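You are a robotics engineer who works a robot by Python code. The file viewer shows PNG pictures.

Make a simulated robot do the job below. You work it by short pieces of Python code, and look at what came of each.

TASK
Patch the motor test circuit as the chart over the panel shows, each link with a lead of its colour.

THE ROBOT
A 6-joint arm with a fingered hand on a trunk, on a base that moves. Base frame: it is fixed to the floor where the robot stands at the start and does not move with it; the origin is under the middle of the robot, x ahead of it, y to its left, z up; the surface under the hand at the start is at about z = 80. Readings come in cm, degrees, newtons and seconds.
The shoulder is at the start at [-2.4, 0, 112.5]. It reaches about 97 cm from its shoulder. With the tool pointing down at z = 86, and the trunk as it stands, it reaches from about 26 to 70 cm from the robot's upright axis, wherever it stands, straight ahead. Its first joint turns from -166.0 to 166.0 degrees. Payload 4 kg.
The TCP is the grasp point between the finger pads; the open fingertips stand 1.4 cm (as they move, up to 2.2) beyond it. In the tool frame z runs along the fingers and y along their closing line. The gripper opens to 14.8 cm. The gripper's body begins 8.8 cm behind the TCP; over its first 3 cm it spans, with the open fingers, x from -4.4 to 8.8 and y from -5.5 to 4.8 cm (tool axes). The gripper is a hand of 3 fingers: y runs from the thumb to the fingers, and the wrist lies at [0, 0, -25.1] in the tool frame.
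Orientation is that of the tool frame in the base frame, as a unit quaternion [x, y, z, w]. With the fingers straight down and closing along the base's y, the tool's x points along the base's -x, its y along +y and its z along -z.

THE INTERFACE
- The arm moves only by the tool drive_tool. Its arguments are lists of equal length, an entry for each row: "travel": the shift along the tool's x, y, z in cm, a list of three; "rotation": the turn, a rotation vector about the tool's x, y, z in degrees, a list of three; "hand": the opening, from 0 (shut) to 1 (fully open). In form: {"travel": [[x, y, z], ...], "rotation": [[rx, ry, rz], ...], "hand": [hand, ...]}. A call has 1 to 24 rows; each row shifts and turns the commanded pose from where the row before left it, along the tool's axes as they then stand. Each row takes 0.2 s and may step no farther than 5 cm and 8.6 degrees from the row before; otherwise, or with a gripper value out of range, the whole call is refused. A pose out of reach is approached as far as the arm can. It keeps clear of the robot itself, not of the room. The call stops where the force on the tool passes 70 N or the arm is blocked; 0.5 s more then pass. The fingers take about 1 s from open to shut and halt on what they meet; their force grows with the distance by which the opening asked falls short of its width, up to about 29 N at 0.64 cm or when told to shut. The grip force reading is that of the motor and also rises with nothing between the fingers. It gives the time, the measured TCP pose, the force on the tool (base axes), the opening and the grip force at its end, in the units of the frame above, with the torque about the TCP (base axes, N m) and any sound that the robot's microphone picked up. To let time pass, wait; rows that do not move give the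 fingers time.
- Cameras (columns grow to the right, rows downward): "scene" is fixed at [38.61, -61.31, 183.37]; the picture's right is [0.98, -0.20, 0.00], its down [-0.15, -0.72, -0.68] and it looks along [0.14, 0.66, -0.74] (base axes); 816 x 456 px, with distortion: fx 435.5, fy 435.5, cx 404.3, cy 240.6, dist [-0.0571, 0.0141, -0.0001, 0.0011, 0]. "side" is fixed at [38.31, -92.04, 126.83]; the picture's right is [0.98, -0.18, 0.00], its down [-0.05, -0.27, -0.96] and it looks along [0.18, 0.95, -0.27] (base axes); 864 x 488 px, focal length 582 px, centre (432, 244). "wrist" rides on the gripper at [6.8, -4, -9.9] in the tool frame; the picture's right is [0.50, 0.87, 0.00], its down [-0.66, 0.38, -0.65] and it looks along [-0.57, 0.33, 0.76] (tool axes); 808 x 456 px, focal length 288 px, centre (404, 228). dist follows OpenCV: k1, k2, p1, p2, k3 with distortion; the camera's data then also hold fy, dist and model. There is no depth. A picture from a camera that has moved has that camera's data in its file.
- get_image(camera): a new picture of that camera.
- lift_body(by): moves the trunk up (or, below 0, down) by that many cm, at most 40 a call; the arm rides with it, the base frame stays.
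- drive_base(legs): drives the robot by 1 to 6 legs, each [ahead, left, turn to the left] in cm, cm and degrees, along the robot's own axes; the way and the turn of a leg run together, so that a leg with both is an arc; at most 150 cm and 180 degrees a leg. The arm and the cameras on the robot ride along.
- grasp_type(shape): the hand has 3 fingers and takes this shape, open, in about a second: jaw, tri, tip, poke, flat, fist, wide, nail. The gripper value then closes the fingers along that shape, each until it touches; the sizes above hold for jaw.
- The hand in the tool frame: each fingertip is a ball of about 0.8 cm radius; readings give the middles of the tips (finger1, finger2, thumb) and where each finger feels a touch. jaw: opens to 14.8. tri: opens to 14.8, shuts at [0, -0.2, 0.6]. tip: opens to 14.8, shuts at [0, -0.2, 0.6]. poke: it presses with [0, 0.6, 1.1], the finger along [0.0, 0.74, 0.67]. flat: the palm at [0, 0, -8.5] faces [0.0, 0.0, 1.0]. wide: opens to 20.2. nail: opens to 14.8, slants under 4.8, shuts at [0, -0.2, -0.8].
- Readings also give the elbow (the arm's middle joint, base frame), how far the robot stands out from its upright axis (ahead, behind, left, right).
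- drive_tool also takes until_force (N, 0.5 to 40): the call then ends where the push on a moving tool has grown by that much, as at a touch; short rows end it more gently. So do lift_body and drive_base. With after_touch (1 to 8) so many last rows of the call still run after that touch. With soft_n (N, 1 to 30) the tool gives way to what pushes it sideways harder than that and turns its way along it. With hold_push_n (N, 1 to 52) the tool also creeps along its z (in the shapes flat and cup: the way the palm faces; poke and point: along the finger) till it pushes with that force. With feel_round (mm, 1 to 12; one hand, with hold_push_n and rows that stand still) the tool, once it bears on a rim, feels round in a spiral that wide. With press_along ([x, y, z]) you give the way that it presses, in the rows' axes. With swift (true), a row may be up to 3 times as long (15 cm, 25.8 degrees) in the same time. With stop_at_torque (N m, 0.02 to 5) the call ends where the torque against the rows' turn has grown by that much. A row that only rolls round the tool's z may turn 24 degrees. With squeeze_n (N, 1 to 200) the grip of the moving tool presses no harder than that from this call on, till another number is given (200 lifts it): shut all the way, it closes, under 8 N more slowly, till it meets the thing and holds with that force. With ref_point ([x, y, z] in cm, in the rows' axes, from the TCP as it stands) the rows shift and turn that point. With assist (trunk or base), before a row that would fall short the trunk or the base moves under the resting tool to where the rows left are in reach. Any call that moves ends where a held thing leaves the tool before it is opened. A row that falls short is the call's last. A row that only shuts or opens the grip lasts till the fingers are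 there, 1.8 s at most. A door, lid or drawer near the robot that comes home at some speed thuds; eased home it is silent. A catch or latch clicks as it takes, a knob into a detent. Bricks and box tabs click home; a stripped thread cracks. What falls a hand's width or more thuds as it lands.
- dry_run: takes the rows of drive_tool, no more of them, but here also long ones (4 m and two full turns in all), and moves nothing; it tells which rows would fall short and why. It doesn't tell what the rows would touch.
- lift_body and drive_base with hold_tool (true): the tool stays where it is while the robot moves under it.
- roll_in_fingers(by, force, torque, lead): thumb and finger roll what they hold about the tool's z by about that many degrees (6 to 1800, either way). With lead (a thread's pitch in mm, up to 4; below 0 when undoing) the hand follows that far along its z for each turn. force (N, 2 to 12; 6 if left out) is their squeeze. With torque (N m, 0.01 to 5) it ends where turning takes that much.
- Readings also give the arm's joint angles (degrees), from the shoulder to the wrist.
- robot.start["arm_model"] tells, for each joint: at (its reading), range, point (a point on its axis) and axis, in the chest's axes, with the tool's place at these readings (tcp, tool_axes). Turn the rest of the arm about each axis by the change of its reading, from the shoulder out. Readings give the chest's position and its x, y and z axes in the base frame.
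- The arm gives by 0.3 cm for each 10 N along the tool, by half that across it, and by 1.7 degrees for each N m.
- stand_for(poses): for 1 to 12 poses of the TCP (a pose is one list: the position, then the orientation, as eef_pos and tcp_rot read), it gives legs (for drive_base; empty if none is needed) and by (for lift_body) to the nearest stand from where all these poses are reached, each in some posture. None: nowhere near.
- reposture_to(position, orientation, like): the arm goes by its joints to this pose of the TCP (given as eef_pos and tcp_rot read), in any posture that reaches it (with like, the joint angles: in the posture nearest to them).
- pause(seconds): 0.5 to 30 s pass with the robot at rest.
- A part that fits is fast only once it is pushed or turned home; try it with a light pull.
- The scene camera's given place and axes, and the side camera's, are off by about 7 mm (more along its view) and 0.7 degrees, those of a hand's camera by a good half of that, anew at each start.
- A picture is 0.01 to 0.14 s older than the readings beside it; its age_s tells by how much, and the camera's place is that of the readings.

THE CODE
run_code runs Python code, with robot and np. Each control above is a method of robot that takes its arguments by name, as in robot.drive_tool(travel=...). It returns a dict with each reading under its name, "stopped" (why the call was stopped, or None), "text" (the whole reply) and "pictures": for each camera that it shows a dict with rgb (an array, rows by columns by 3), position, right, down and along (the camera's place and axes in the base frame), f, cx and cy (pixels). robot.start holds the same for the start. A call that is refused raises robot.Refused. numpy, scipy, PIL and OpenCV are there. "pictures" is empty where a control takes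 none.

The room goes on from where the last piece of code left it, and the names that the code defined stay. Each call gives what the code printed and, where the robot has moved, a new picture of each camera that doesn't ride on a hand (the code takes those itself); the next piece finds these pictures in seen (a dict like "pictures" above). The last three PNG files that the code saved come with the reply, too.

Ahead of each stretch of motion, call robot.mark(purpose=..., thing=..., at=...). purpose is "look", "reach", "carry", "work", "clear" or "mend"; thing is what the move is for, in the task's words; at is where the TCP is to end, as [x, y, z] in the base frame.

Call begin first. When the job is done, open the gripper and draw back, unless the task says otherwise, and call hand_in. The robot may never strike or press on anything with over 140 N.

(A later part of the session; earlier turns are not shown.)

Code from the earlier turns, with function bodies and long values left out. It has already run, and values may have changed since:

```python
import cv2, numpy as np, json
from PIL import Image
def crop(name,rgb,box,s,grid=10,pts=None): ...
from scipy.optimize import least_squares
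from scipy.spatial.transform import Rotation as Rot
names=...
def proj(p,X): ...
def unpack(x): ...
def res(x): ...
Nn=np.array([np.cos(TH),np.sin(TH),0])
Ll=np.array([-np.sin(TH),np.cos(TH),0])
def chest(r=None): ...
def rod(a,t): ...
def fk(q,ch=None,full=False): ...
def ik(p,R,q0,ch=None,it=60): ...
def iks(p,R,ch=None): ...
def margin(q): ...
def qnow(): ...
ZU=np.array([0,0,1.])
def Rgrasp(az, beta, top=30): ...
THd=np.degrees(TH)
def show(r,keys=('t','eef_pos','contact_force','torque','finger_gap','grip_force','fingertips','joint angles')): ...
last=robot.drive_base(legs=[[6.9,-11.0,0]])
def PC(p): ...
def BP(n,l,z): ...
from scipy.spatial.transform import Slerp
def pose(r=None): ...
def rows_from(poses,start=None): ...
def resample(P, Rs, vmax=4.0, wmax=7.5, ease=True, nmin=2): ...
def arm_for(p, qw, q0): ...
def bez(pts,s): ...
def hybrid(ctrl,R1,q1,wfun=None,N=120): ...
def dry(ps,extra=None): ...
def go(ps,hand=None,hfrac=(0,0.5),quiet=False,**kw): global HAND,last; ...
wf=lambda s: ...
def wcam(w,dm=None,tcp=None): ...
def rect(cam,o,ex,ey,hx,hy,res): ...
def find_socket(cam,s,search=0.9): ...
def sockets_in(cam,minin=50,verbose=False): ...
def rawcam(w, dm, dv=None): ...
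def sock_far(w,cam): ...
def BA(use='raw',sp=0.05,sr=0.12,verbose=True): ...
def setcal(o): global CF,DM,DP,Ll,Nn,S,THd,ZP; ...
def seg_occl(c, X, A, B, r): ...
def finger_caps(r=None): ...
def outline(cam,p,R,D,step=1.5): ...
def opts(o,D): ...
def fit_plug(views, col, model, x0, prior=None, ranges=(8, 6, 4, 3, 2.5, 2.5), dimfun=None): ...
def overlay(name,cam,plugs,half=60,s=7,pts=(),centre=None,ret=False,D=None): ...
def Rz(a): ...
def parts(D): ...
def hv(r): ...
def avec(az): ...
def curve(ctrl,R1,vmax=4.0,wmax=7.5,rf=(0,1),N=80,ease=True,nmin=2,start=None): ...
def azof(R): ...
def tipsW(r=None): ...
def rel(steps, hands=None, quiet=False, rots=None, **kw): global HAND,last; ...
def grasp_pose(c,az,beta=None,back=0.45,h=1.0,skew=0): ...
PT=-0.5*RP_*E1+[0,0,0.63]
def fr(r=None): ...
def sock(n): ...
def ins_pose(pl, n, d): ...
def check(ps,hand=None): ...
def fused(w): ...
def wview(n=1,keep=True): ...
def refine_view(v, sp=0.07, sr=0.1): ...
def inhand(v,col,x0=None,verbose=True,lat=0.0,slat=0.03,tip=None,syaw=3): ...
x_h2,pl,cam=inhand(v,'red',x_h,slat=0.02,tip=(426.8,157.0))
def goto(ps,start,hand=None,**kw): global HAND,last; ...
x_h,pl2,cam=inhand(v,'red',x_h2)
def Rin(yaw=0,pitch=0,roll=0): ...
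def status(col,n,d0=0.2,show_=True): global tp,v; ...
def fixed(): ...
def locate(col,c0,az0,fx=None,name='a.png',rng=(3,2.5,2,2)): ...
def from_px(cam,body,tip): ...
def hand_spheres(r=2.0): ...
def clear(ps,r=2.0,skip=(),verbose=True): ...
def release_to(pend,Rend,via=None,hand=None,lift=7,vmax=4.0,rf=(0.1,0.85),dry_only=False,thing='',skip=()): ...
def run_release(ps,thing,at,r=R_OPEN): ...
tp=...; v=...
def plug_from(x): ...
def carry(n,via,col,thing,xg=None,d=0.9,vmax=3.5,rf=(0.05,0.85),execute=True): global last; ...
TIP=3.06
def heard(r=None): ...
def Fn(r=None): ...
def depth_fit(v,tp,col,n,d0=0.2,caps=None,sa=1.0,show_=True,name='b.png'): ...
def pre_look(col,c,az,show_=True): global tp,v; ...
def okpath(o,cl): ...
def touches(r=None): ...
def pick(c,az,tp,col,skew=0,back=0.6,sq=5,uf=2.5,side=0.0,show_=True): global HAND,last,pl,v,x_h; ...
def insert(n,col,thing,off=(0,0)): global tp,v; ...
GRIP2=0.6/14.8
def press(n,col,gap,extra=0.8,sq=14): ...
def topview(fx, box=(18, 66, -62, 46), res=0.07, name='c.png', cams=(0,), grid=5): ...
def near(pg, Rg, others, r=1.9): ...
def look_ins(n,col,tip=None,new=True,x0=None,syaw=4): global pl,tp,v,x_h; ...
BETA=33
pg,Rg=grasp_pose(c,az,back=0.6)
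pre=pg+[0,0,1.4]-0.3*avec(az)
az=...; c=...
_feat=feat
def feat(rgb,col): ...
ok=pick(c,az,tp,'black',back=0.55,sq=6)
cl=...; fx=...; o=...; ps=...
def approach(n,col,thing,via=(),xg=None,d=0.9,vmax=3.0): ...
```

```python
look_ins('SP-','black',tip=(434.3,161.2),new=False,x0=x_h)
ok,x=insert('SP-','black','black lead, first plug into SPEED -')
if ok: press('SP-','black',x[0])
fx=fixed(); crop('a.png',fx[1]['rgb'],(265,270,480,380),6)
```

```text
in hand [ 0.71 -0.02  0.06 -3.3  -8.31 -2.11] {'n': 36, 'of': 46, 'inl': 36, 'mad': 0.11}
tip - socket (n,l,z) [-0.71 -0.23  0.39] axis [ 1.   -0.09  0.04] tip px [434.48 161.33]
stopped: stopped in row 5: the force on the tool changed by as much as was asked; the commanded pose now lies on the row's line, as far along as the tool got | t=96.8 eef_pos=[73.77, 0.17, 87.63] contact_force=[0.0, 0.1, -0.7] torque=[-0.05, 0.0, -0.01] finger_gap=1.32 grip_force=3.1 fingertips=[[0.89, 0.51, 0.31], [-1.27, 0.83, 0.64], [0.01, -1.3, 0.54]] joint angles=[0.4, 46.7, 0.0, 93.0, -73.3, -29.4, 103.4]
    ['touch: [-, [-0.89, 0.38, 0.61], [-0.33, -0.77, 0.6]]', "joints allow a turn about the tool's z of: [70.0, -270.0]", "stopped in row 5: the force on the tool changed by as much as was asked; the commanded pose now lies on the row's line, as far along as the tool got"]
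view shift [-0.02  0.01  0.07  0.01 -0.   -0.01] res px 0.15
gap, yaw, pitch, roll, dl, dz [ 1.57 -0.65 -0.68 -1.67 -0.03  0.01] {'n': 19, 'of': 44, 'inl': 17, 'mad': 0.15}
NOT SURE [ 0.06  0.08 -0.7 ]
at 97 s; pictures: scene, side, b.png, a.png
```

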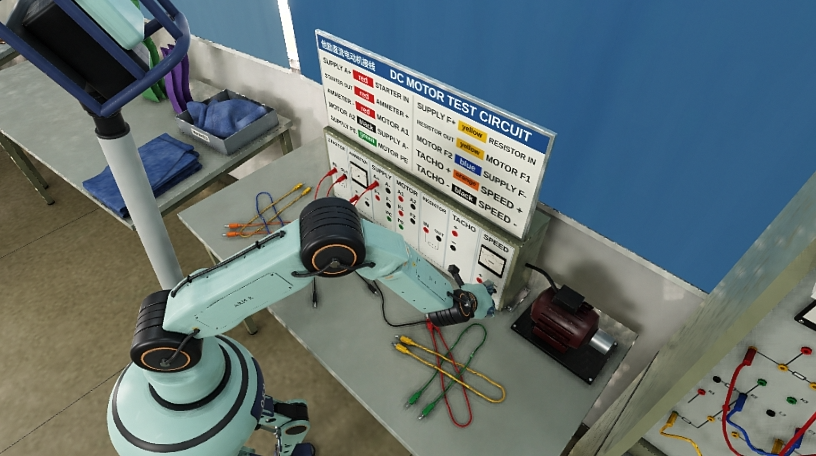

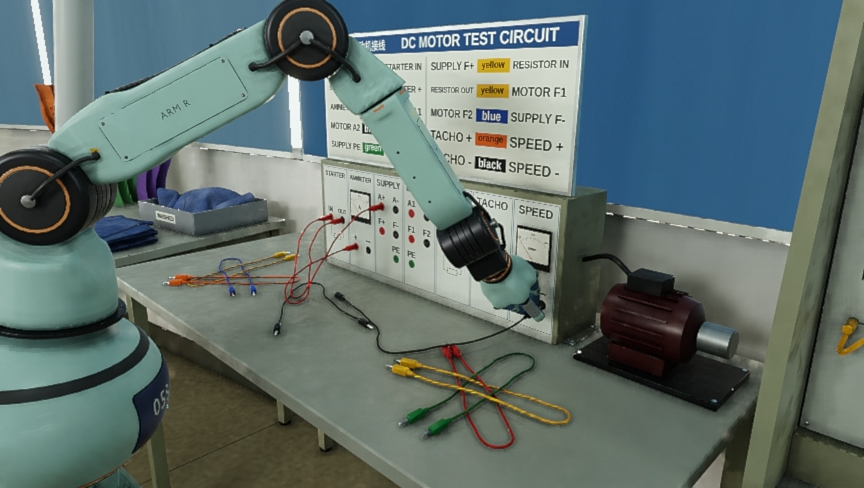

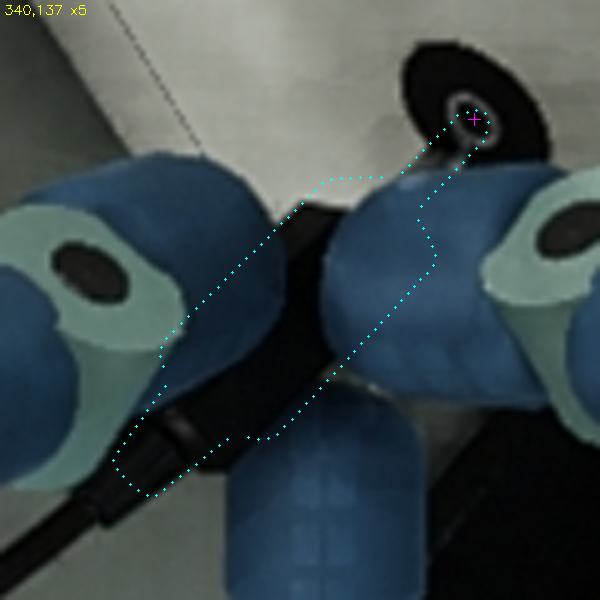

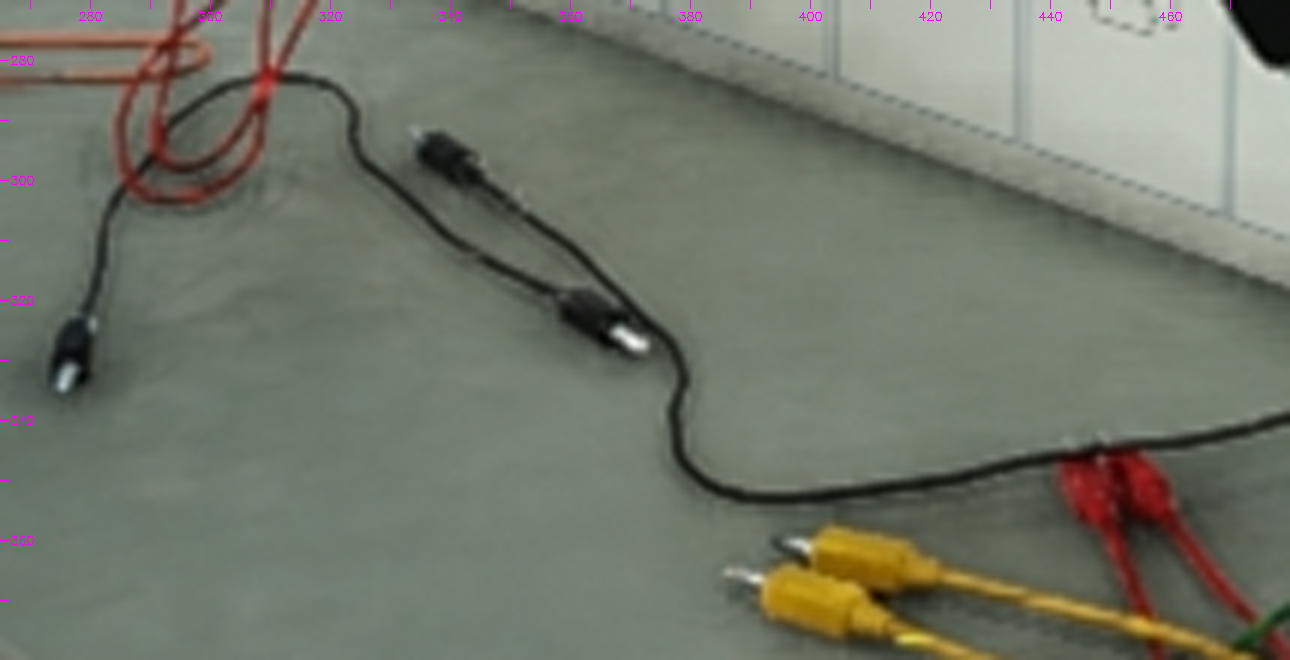

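```python
v_prev=v
look_ins('SP-','black',x0=[0.45,0,-0.05,-3,-8,0])
im=np.clip(255*(v['rgb']/255.)**0.55,0,255).astype(np.uint8); crop('a.png',im,(345,135,465,255),9)
```

```text
['SP+', 'SP-']
view shift [-0.02  0.01  0.07  0.01 -0.   -0.01] res px 0.15
in hand [  0.43  -0.01  -0.15  -2.06 -15.05  -2.94] {'n': 36, 'of': 37, 'inl': 36, 'mad': 0.12}
tip - socket (n,l,z) [-0.34  0.01  0.12] axis [0.99 0.03 0.12] tip px [433.13 164.32]
at 97 s; pictures: b.png, a.png
```

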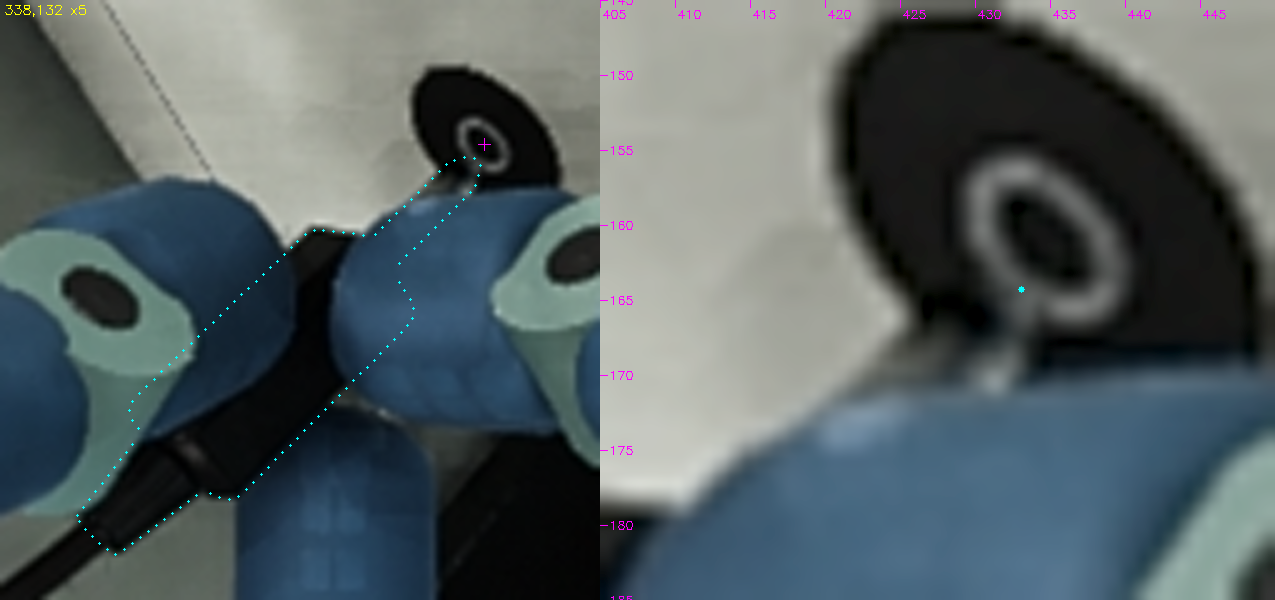

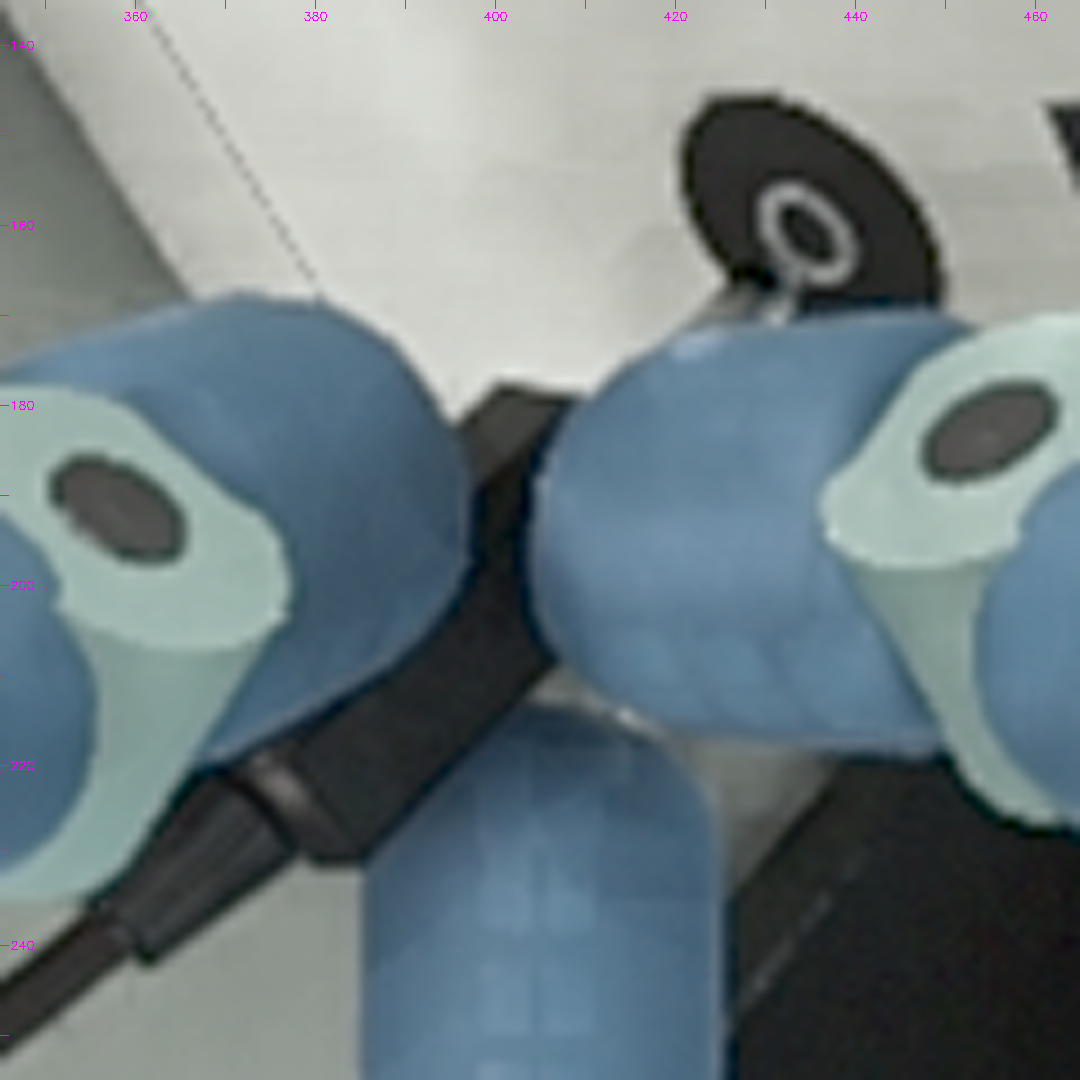

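```python
LEFT=np.array([0.5,-np.sqrt(3)/2,0]); LATS=[]
def lat_now(r=None):
    r=r or last; t=np.array(r['fingertips']); a=[t[1:].mean(0)@LEFT]
    tc=r.get('touch')
    if tc and tc[1] and tc[2]: a.append(np.mean([tc[1],tc[2]],0)@LEFT+0.04)
    return float(np.mean(a))
def look_ins(n,col,tip=None,new=True,x0=None,syaw=4,lat=None):
    global v,tp,x_h,pl
    if new:
        v=wview(2); v['sock']=sockets_in(wcam(v),minin=42); print([names[i] for i in v['sock']]); tp=refine_view(v)
    best=None; lat=lat_now() if lat is None else lat
    cands=[x0] if x0 is not None else [[x_h[0],0,-0.2,1.5,-4,0],[x_h[0],0,-0.15,0,-11,0],[x_h[0]+0.15,0,-0.05,-4,-11,0]]
    cam=wcam(v,tcp=(np.zeros(3),np.eye(3))); G=Rgrasp(0,BETA).T
    caps=finger_caps(dict(eef_pos=[0,0,0],tcp_rot=[0,0,0,1],fingertips=last['fingertips']))
    for c0 in cands:
        c0=np.array(c0,float); xp=c0.copy(); xp[1]=0; xp[5]=0; xp[3]=0
        def pr(x):
            d=x-xp; d[1]=x[1]-x[0]*np.radians(x[3])-lat
            r=np.repeat(d/np.array([1,0.025,0.4,syaw,15,4])*0.25,4)
            if tip is not None:
                p,R=plug_from(x); r=np.r_[r,np.repeat((proj(cam,p+R[:,0]*(TIP+0.03))[0]-tip)*0.5,12)]
            return r
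        xi=least_squares(pr,c0).x if tip is not None else c0
        x,info=fit_plug([(cam,caps)],col,plug_from,xi,prior=pr,ranges=(7,5,4,3,2.5,2.5))
        sc=info['inl']-0.5*(info['of']-info['inl'])-abs(x[5])*0.2
        if best is None or sc>best[0]: best=(sc,x,info)
    _,x_h,info=best; pl=plug_from(x_h); print('lat',round(lat,2),'in hand',x_h,'axis height at pinch',round(x_h[2]+x_h[0]*np.radians(x_h[4]),2),info)
    tipw=tp[0]+tp[1]@(pl[0]+TIP*pl[1][:,0]); u=proj(cam,pl[0]+(TIP+0.03)*pl[1][:,0])[0]
    print('tip - socket (n,l,z)',PC(tipw-sock(n)),'axis',PC(tp[1]@pl[1][:,0]),'tip px',u)
    a=overlay('',cam,[pl],half=60,s=5,centre=(398,192),pts=[tp[1].T@(sock(n)-tp[0])],ret=True)
    x0,y0=int(u[0]//5*5-25),int(u[1]//5*5-15); b=cv2.resize(v['rgb'][y0:y0+40,x0:x0+45],None,fx=15,fy=15,interpolation=cv2.INTER_CUBIC)
    b=np.clip(255*(b/255.)**0.75,0,255).astype(np.uint8)
    for k in range(0,45,5):
        cv2.line(b,(k*15,0),(k*15,7),(255,0,255),1); cv2.putText(b,str(x0+k),(k*15+2,18),0,0.4,(255,0,255),1)
        cv2.line(b,(0,k*15),(7,k*15),(255,0,255),1); cv2.putText(b,str(y0+k),(9,k*15+4),0,0.4,(255,0,255),1)
    cv2.circle(b,(int((u[0]-x0)*15),int((u[1]-y0)*15)),3,(0,255,255),-1)
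    Image.fromarray(np.hstack([a,b])).save('b.png')
def insert(n,col,thing,off=(0,0),ds=(0.5,0.2,0.0,-0.2,-0.4,-0.6)):
    global v,tp
    o_=off[0]*Ll+off[1]*ZU; P=lambda d:(ins_pose(pl,n,d)[0]+o_,ins_pose(pl,n,d)[1])
    robot.mark(purpose='work',thing=thing,at=P(-1.6)[0].tolist())
    ps=[P(d) for d in ds]
    ang=np.degrees(Rot.from_matrix(tp[1].T@ps[0][1]).magnitude())
    if ang>4:
        Rm=Slerp([0,1],Rot.from_matrix([tp[1],ps[0][1]]))(0.55).as_matrix(); t=pl[0]+TIP*pl[1][:,0]
        ps=[((0.45*(tp[0]+tp[1]@t)+0.55*(ps[0][0]+ps[0][1]@t))-Rm@t,Rm),ps[0]]+ps
    goto(ps,tp,until_force=3.5)
    v=wview(1,keep=False); v['sock']=sockets_in(wcam(v),minin=42); tp=refine_view(v)
    x=depth_fit(v,tp,col,n,1.1,sa=3)
    R=Rin(x[1],x[2],x[3]); ct=tp[1].T@(sock(n)+x[4]*Ll+x[5]*ZU-R[:,0]*(x[0]+1.4)-tp[0]); G=Rgrasp(0,BETA).T; at=G.T@tp[1].T@R[:,0]; xx=G.T@(ct-PT)
    print('by the hole: centre',xx,'axis at pinch (left,up)',(xx-at*xx[0]/at[0])[1:],'yaw,pitch',np.degrees([at[1],-at[2]]).round(1),'lat reading',round(lat_now(),2))
    ok=abs(x[4])<0.07 and abs(x[5])<0.07 and abs(x[1])<4 and abs(x[2])<4 and x[0]<1.35
    print('entered' if ok else 'NOT SURE',Fn())
    return ok,x
look_ins('SP-','black',tip=(433.0,164.4),new=False,x0=x_h)
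ok,x=insert('SP-','black','black lead, first plug into SPEED -',ds=(0.3,0.1,-0.05,-0.2,-0.4,-0.6))
```

```text
lat -0.1 in hand [  0.52  -0.11  -0.28  -1.23 -16.09  -0.72] axis height at pinch -0.43 {'n': 30, 'of': 32, 'inl': 30, 'mad': 0.12}
tip - socket (n,l,z) [-0.27 -0.03  0.03] axis [0.99 0.04 0.14] tip px [433.   164.28]
stopped: None | t=98.9 eef_pos=[74.34, 0.89, 88.09] contact_force=[-3.5, -1.0, 0.1] torque=[-0.02, 0.02, -0.03] finger_gap=1.29 grip_force=5.0 fingertips=[[0.89, 0.51, 0.31], [-1.27, 0.83, 0.64], [0.03, -1.26, 0.62]] joint angles=[-2.3, 45.8, 0.0, 88.2, -96.9, -21.3, 130.7]
    ['touch: [-, [-1.06, 0.31, 0.58], [-0.28, -0.76, 0.5]]', "joints allow a turn about the tool's z of: [40.0, -300.0]"]
view shift [ 0.06  0.01  0.03  0.01 -0.   -0.01] res px 0.03
gap, yaw, pitch, roll, dl, dz [ 1.19  0.13 -0.08 -2.15  0.04 -0.  ] {'n': 32, 'of': 34, 'inl': 32, 'mad': 0.19}
by the hole: centre [ 0.47 -0.11 -0.31] axis at pinch (left,up) [-0.1  -0.45] yaw,pitch [ -1.1 -15.9] lat reading -0.11
entered [-3.45  1.16  0.1 ]
at 99 s; pictures: scene, side, b.png
```

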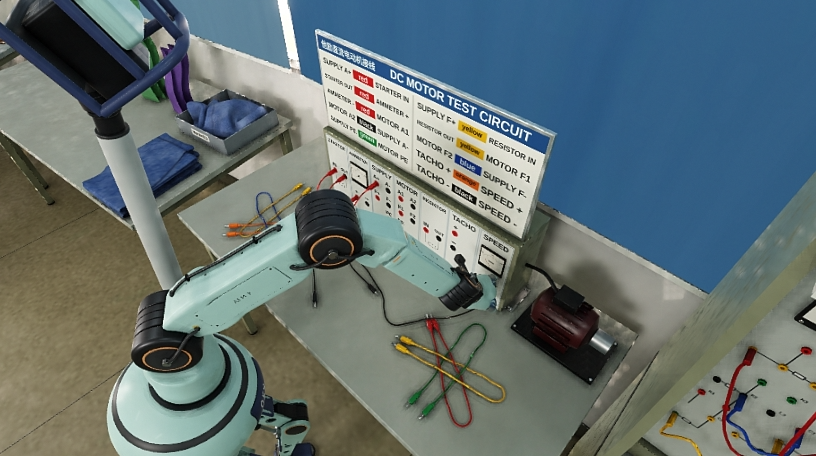

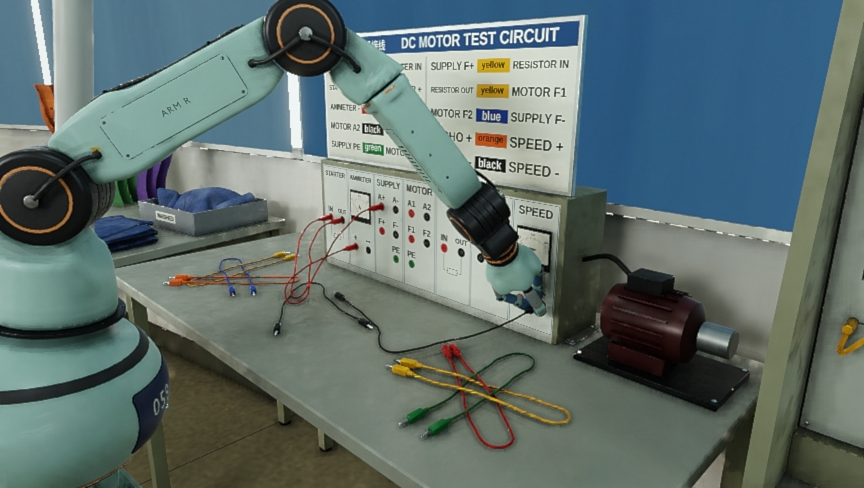

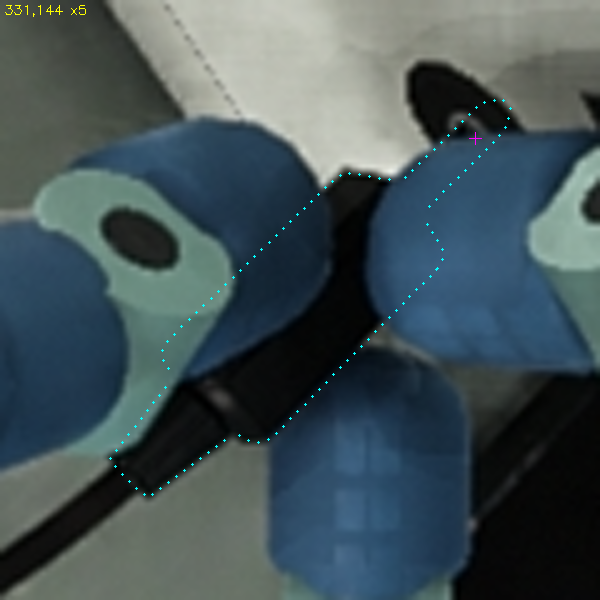

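```python
def beta_now(R=None):
    R=pose()[1] if R is None else R; return np.degrees(np.arcsin(-R[2,2]))
def pivot_in(tp,bto,adv,dz,sq=8,k=3,uf=10):
    p,R=tp; pw=p+R@PT; db=beta_now(R)-bto; ps=[]
    for i in range(1,k+1):
        R2=Rot.from_rotvec(np.radians(-db*i/k)*Ll).as_matrix()@R; ps.append((pw+(adv*Nn+dz*ZU)*i/k-R2@PT,R2))
    goto(ps,tp,hand=[GRIP2]*k,until_force=uf,squeeze_n=sq); print('beta',round(beta_now(),1))
pivot_in(tp,36,0.65,-0.15)
x=status('black','SP-',0.6)
```

```text
stopped: None | t=100.0 eef_pos=[74.81, 1.13, 88.04] contact_force=[-1.5, -0.8, -0.5] torque=[0.01, 0.02, -0.04] finger_gap=1.12 grip_force=4.6 fingertips=[[0.6, 0.29, 0.35], [-1.07, 0.73, 0.5], [0.02, -1.08, 0.53]] joint angles=[-0.4, 47.8, 0.0, 94.0, -59.8, -32.6, 92.8]
    ['touch: [-, [-0.76, 0.3, 0.53], [-0.17, -0.7, 0.45]]', "joints allow a turn about the tool's z of: [80.0, -260.0]"]
beta 35.9
view shift [ 0.02  0.07  0.03  0.01 -0.   -0.01] res px 0.03
TCP-socket [-2.34  0.17  1.32] F(n,l,z) [-1.69  0.19 -0.5 ] r [0.67 1.3  1.08]
gap, yaw, pitch, roll, dl, dz [ 0.68 -1.11 -0.31  2.16 -0.    0.01] {'n': 23, 'of': 26, 'inl': 23, 'mad': 0.18}
at 100 s; pictures: scene, side, b.png
```

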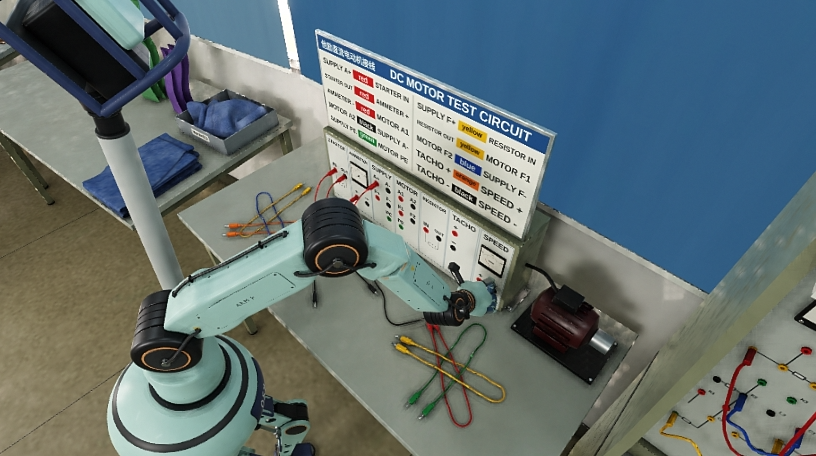

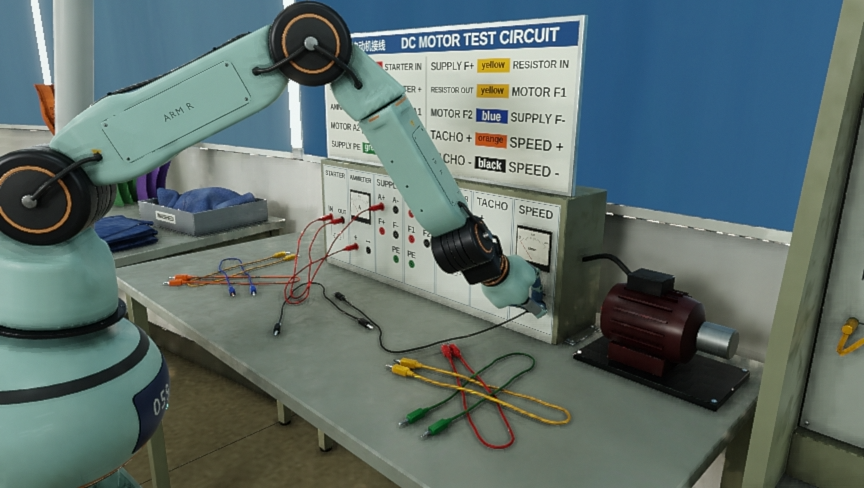

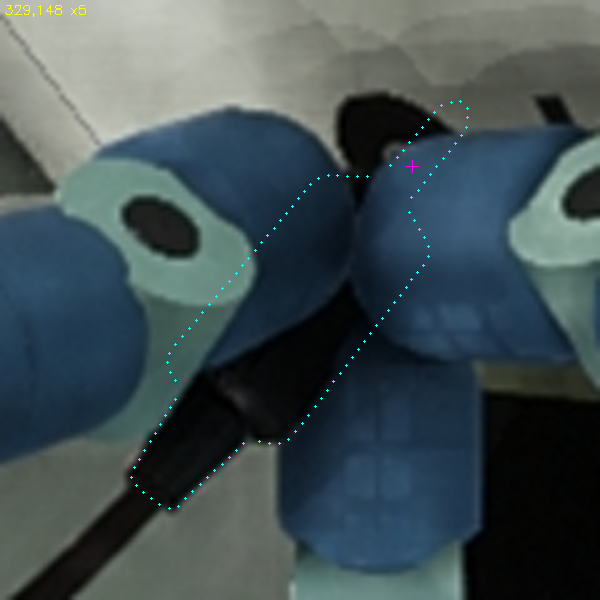

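```python
def regrip(n,col,gap,thing,back=0.65,h=0.2):
    p,R=tp; pw=p+R@PT; tgt=sock(n)-(gap+1.4+back)*Nn+h*ZU; d=tgt-pw; print('shift',PC(d))
    robot.mark(purpose='mend',thing=thing,at=(p+d).tolist())
    rel([[0,0,0],d,[0,0,0],[0,0,0],[0,0,0]],[2.2/14.8]*3+[GRIP2]*2,squeeze_n=14)
    return status(col,n,gap)
x=regrip('SP-','black',0.68,'black lead, first plug into SPEED -')
if fr()[0][1:].sum()>2.4 and 0.3<x[0]<1.0:
    robot.mark(purpose='work',thing='black lead, first plug into SPEED -',at=(pose()[0]+0.55*Nn).tolist())
    press('SP-','black',x[0])
fx=fixed(); topview(fx,box=(22,66,-62,20),res=0.06)
```

```text
shift [-0.45 -0.17 -0.14]
stopped: None | t=102.7 eef_pos=[74.53, 0.83, 88.0] contact_force=[-0.5, 0.8, -0.2] torque=[0.02, -0.02, 0.0] finger_gap=1.31 grip_force=10.6 fingertips=[[0.52, 0.3, 0.18], [-1.07, 0.73, 0.5], [-0.03, -1.3, 0.5]] joint angles=[0.0, 48.0, 0.0, 94.3, -59.7, -33.2, 92.3]
    ['mean force: [-0.28, 0.15, 0.12]', 'touch: [[0.16, 0.51, 1.03], [-0.79, 0.16, 0.55], [-0.34, -0.73, 0.53]]', "joints allow a turn about the tool's z of: [80.0, -260.0]"]
view shift [-0.08 -0.01 -0.06 -0.01  0.    0.01] res px 0.06
TCP-socket [-2.74 -0.02  1.12] F(n,l,z) [ 0.04  0.94 -0.2 ] r [0.6 1.3 1.3]
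gap, yaw, pitch, roll, dl, dz [ 0.67  2.31  0.47  2.84 -0.01  0.01] {'n': 21, 'of': 29, 'inl': 21, 'mad': 0.04}
stopped: None | t=104.0 eef_pos=[75.13, 1.32, 88.04] contact_force=[-8.7, -3.8, 2.6] torque=[0.0, -0.03, -0.01] finger_gap=1.37 grip_force=13.9 fingertips=[[0.37, 0.2, 0.08], [-1.19, 0.51, 0.54], [-0.03, -1.3, 0.5]] joint angles=[-0.6, 48.7, 0.0, 92.4, -61.0, -32.0, 94.3]
    ['touch: [[0.23, 0.02, 0.88], [-0.89, 0.14, 0.47], [-0.32, -0.88, 0.41]]', "joints allow a turn about the tool's z of: [80.0, -260.0]", 'heard: snap']
push [-9.32  1.8   2.6 ] snap True
pull [ 1.79  0.15 -0.02] [] None
view shift [ 0.02  0.04  0.03  0.01 -0.   -0.01] res px 0.03
TCP-socket [-2.07  0.03  1.17] F(n,l,z) [ 1.63 -0.27  0.6 ] r [0.58 1.3  1.3 ]
gap, yaw, pitch, roll, dl, dz [ 0.15  0.66  0.53  0.85 -0.    0.  ] {'n': 16, 'of': 29, 'inl': 16, 'mad': 0.17}
HOLDS
at 105 s; pictures: scene, side, b.png, c.png
```

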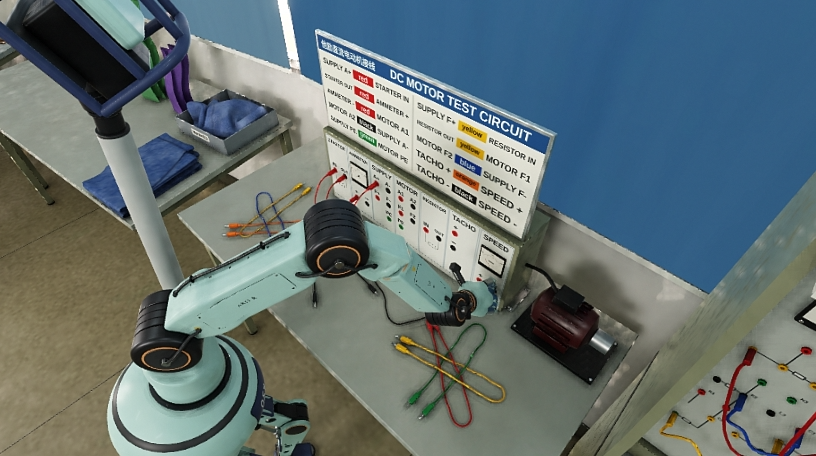

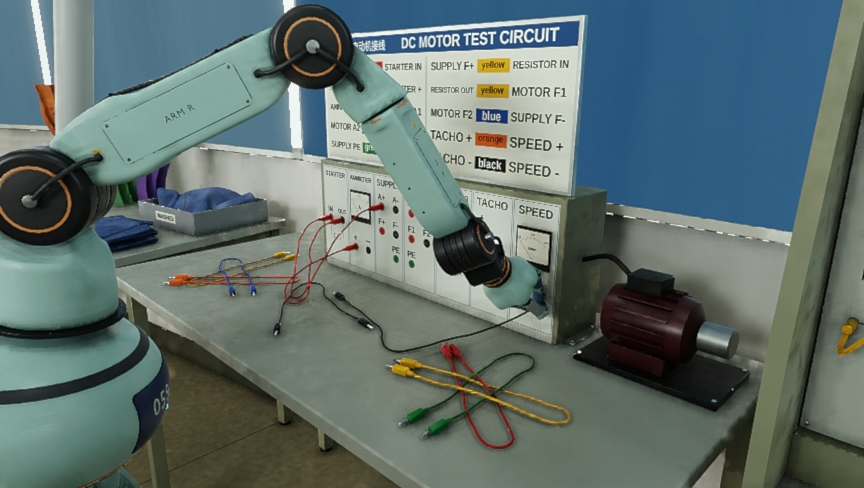

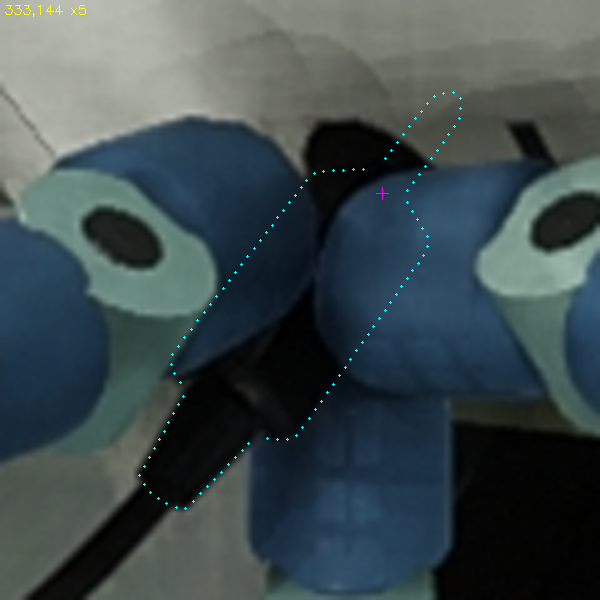

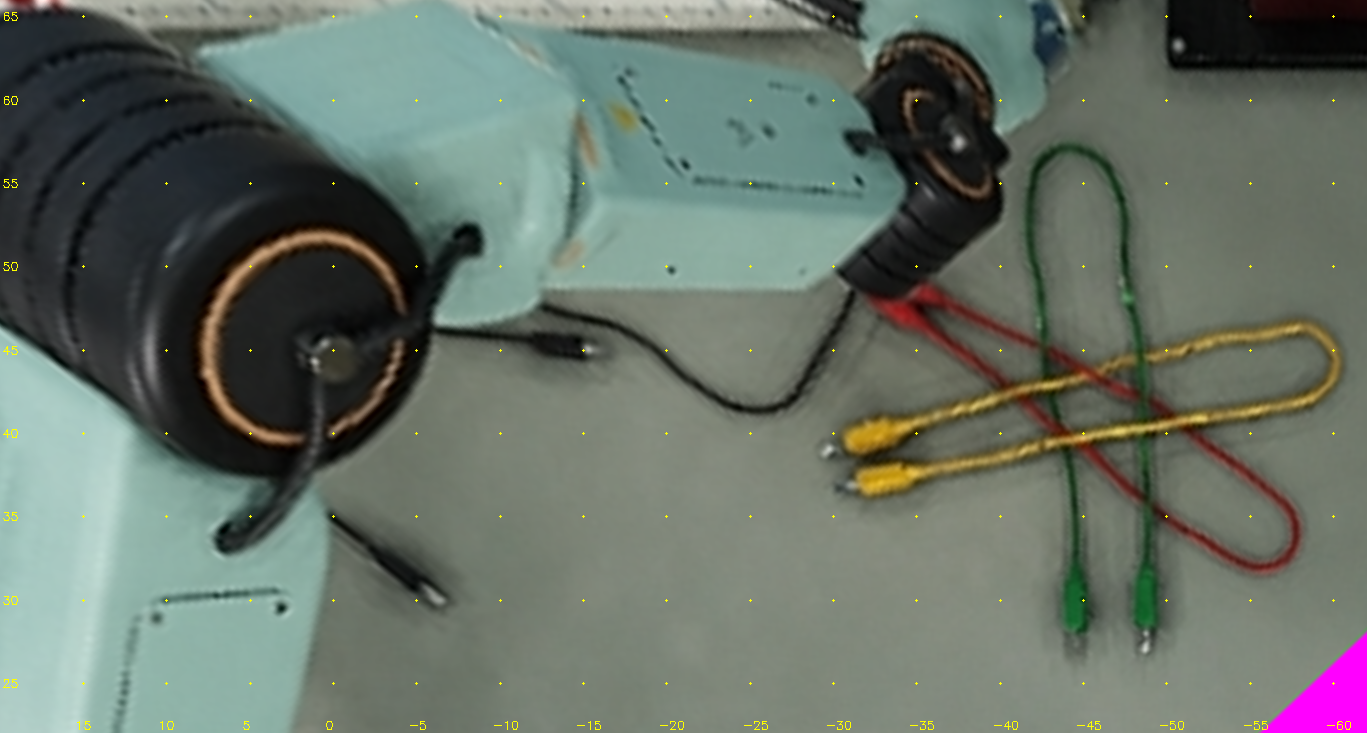

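```python
c,az=from_px('side',(265+443/6,270+153/6),(265+412/6,270+132/6)); c,az=locate('black',c,az,fx[1:])
pg,Rg=grasp_pose(c,az,back=0.6); pre=pg+[0,0,1.6]-0.3*avec(az)
ps,o,cl=release_to(pre,Rg,via=[BP(50,-22,95),pre+[0,0,5]-4*avec(az)],lift=6)
if okpath(o,cl):
    run_release(ps,'black lead, second plug',pg,r=2.0); c,az=pre_look('black',c,az)
```

```text
plug at [40.83 29.72 80.6 ] panel [50.48  1.32 80.6 ] az 111.0 rel 76.5 {'n': 13, 'of': 13, 'inl': 13, 'mad': 0.22}
rows 16 end [ -24.   52.  102. -101.  -55.   83.] max err 0.01 min margin 35.0 min|j6| 33.0 max step 8.0
clearance {'panel': 3.9, 'table': 1.6, 'plugs': 1.9} {'panel': (0, np.int64(0)), 'table': (12, np.int64(10)), 'plugs': (0, ('SP-', 10))}
stopped: None | t=109.3 eef_pos=[41.21, 28.75, 83.35] contact_force=[-0.4, -0.1, -0.6] torque=[0.03, 0.03, -0.02] finger_gap=2.39 grip_force=0.0 fingertips=[[1.73, 1.05, 0.57], [-1.66, 1.0, 0.69], [0.0, -1.96, 0.65]] joint angles=[-23.7, 52.1, 0.0, 102.1, -100.9, -55.4, 83.3]
    ["joints allow a turn about the tool's z of: [90.0, -250.0]"]
view shift [ 0.05 -0.07  0.07  0.02 -0.02 -0.03] res px 0.06
wrist fit [ 40.73  30.03 115.27] {'n': 39, 'of': 61, 'inl': 38, 'mad': 0.13} moved by [-0.1   0.32] 4.2
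at 109 s; pictures: scene, side, a.png, b.png
```

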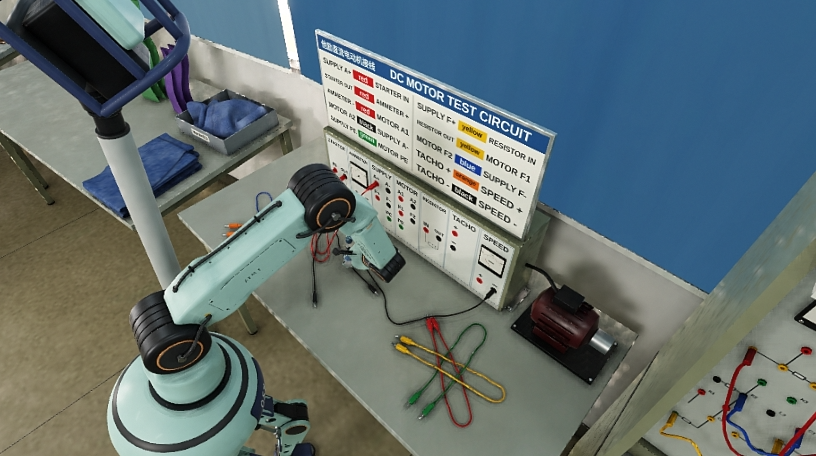

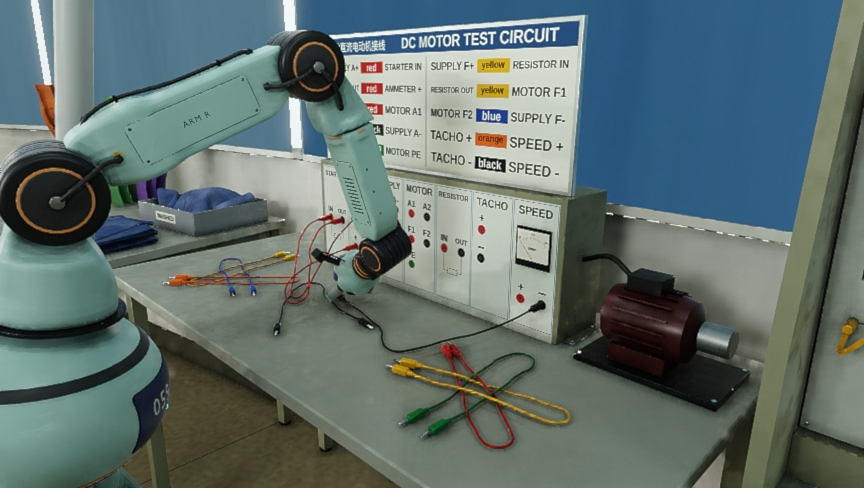

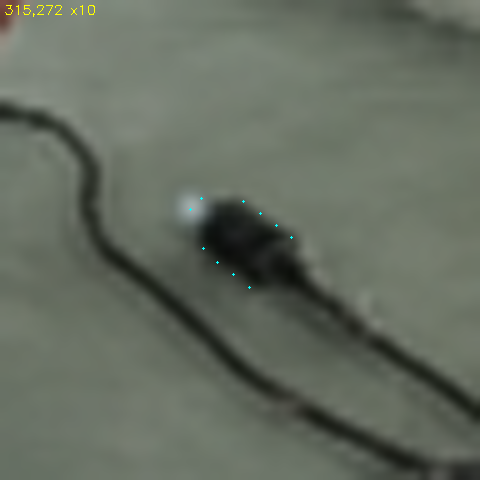

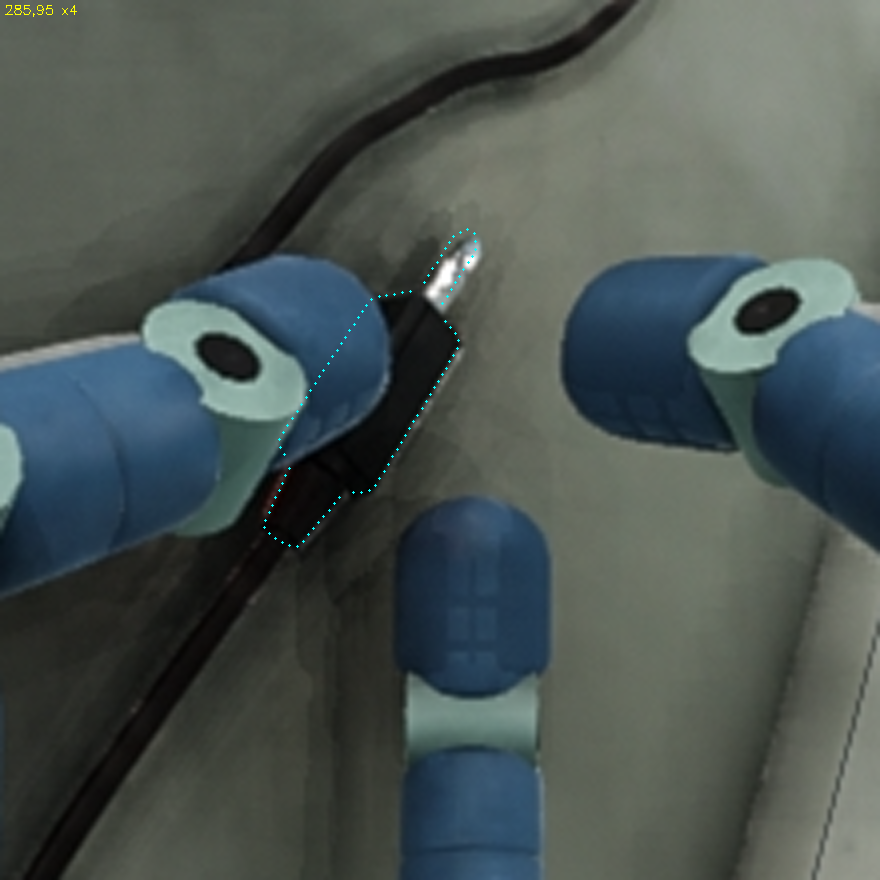

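```python
ok=pick(c,113.5,tp,'black',back=0.6,sq=6.5); print(ok)
x_h[0]=0.68
if ok and carry('T-',[BP(53,-6,101),BP(53,-24,99)],'black','black lead, second plug to TACHO -',xg=[0.68,0,-0.2,0,-7,0],vmax=3.0,rf=(0.05,0.7)):
    look_ins('T-','black')
```

```text
stopped: None | t=112.1 eef_pos=[40.99, 29.45, 81.72] contact_force=[0.1, -0.2, 0.5] torque=[0.02, 0.0, -0.01] finger_gap=1.41 grip_force=2.4 fingertips=[[0.98, 0.56, 0.37], [-1.17, 0.65, 0.46], [0.04, -1.45, 0.45]] joint angles=[-24.4, 54.9, 0.0, 98.9, -103.0, -55.8, 83.4]
    ['mean force: [0.1, 0.04, 0.93]', 'touch: [-, [-0.76, 0.19, 0.67], [-0.34, -0.92, 0.43]]', "joints allow a turn about the tool's z of: [90.0, -250.0]", 'a touch in row 6; it went on from row 7']
TCP over plan -0.26 tips z [82.46 80.89 80.9 ] r [1.13 1.34 1.45] [None, [-0.76, 0.19, 0.67], [-0.34, -0.92, 0.43]]
in hand [ 0.61  0.   -0.39  0.2  -5.68  0.69] {'n': 6, 'of': 27, 'inl': 6, 'mad': 0.07}
True
rows 17 end [-15.  32. 113. -33. -25.  77.] max err 0.02 min margin 20.0 min|j6| 25.0 max step 12.0
clearance {'panel': 2.4, 'table': 2.3, 'plugs': 9.5} {'panel': (15, np.int64(0)), 'table': (0, np.int64(20)), 'plugs': (3, ('A+', 4))}
stopped: None | t=115.9 eef_pos=[64.63, 11.89, 93.8] contact_force=[-0.7, 0.3, 0.3] torque=[0.01, 0.02, 0.01] finger_gap=1.24 grip_force=3.4 fingertips=[[0.79, 0.51, 0.43], [-1.18, 0.69, 0.65], [-0.05, -1.42, 0.62]] joint angles=[-15.1, 32.4, 0.0, 112.9, -35.5, -24.7, 78.4]
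    ['touch: [-, [-0.9, 0.09, 0.56], [-0.3, -0.88, 0.62]]', "joints allow a turn about the tool's z of: [90.0, -250.0]"]
(array([0.94, 1.37, 1.42]), array([0.43, 0.65, 0.62]))
['R_OUT', 'T+', 'T-', 'SP+']
view shift [-0.01  0.03  0.12  0.05  0.01 -0.01] res px 0.09
lat 0.05 in hand [ 0.62  0.06 -0.25  1.09 -2.47 -1.74] axis height at pinch -0.27 {'n': 29, 'of': 33, 'inl': 29, 'mad': 0.12}
tip - socket (n,l,z) [-0.92  0.13 -0.2 ] axis [ 1.    0.03 -0.08] tip px [422.22 158.76]
at 116 s; pictures: scene, side, a.png, b.png
```

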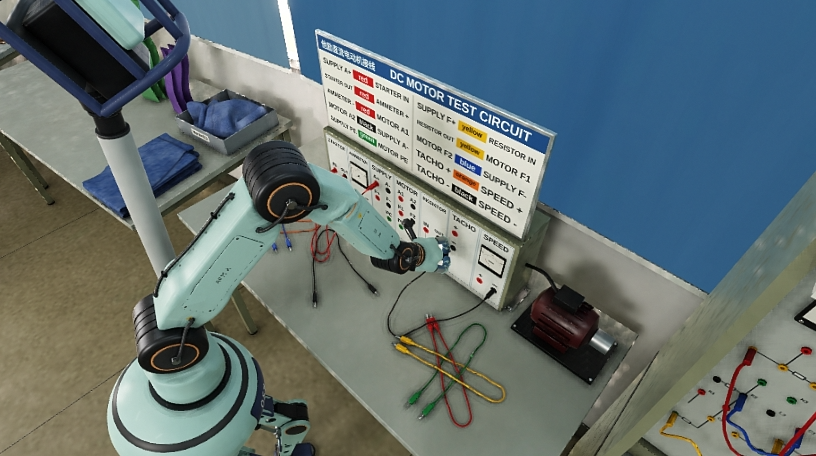

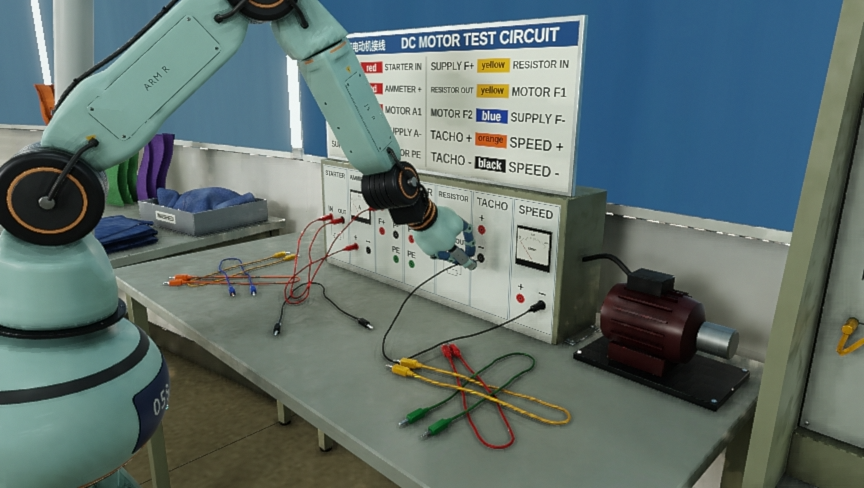

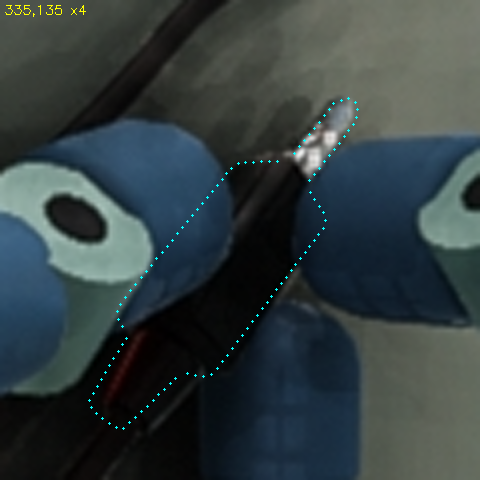

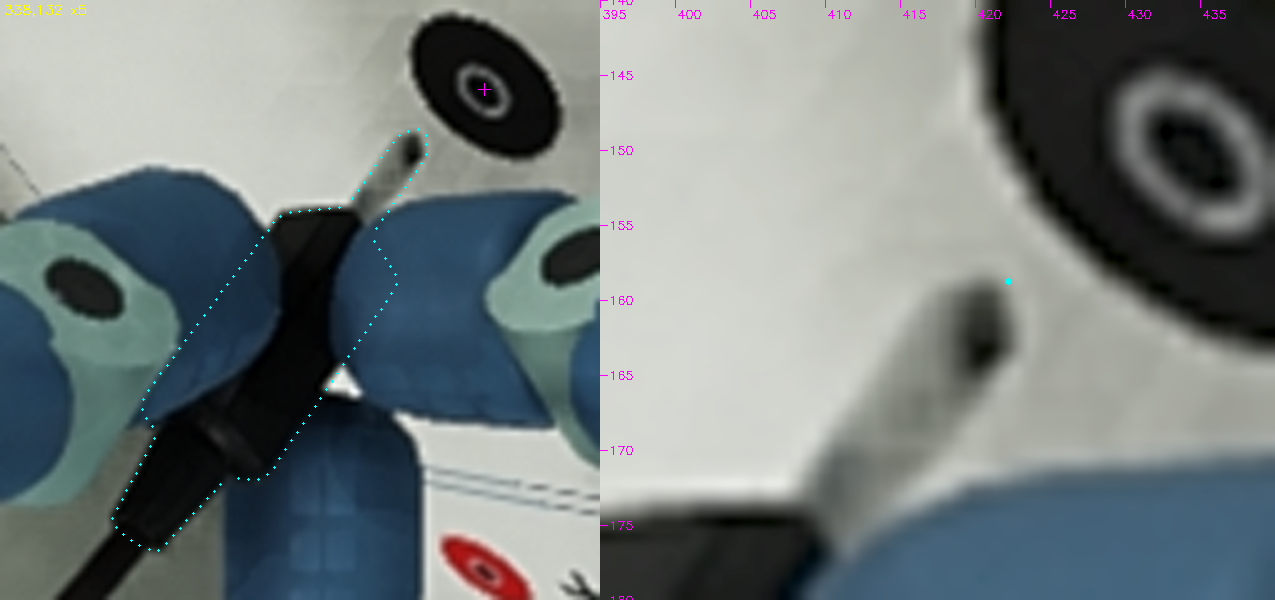

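```python
look_ins('T-','black',tip=(421.8,159.0),new=False,x0=x_h)
import inspect
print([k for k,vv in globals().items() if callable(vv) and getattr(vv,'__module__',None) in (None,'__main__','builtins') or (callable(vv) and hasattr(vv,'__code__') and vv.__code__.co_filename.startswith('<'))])
print(x_h)
```

```text
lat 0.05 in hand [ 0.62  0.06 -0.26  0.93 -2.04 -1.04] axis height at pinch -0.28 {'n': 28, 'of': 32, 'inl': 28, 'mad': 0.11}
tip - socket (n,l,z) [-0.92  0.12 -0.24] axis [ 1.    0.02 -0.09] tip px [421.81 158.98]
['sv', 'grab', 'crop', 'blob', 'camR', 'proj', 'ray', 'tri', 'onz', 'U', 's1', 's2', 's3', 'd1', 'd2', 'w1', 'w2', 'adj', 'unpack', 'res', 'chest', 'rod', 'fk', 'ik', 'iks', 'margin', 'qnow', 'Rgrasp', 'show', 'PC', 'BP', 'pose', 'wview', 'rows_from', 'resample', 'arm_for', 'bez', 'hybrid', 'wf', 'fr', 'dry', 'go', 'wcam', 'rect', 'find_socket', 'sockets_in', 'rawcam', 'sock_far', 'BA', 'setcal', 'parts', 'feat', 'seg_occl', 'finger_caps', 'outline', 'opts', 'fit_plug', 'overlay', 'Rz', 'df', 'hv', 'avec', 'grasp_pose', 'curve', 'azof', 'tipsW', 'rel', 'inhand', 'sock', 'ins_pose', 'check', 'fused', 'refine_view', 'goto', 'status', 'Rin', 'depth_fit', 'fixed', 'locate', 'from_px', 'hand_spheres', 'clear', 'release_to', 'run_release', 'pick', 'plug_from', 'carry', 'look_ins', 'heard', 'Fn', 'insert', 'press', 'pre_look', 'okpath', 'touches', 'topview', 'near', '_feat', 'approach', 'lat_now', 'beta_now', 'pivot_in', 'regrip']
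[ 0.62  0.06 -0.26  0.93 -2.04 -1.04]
at 116 s; pictures: b.png
```

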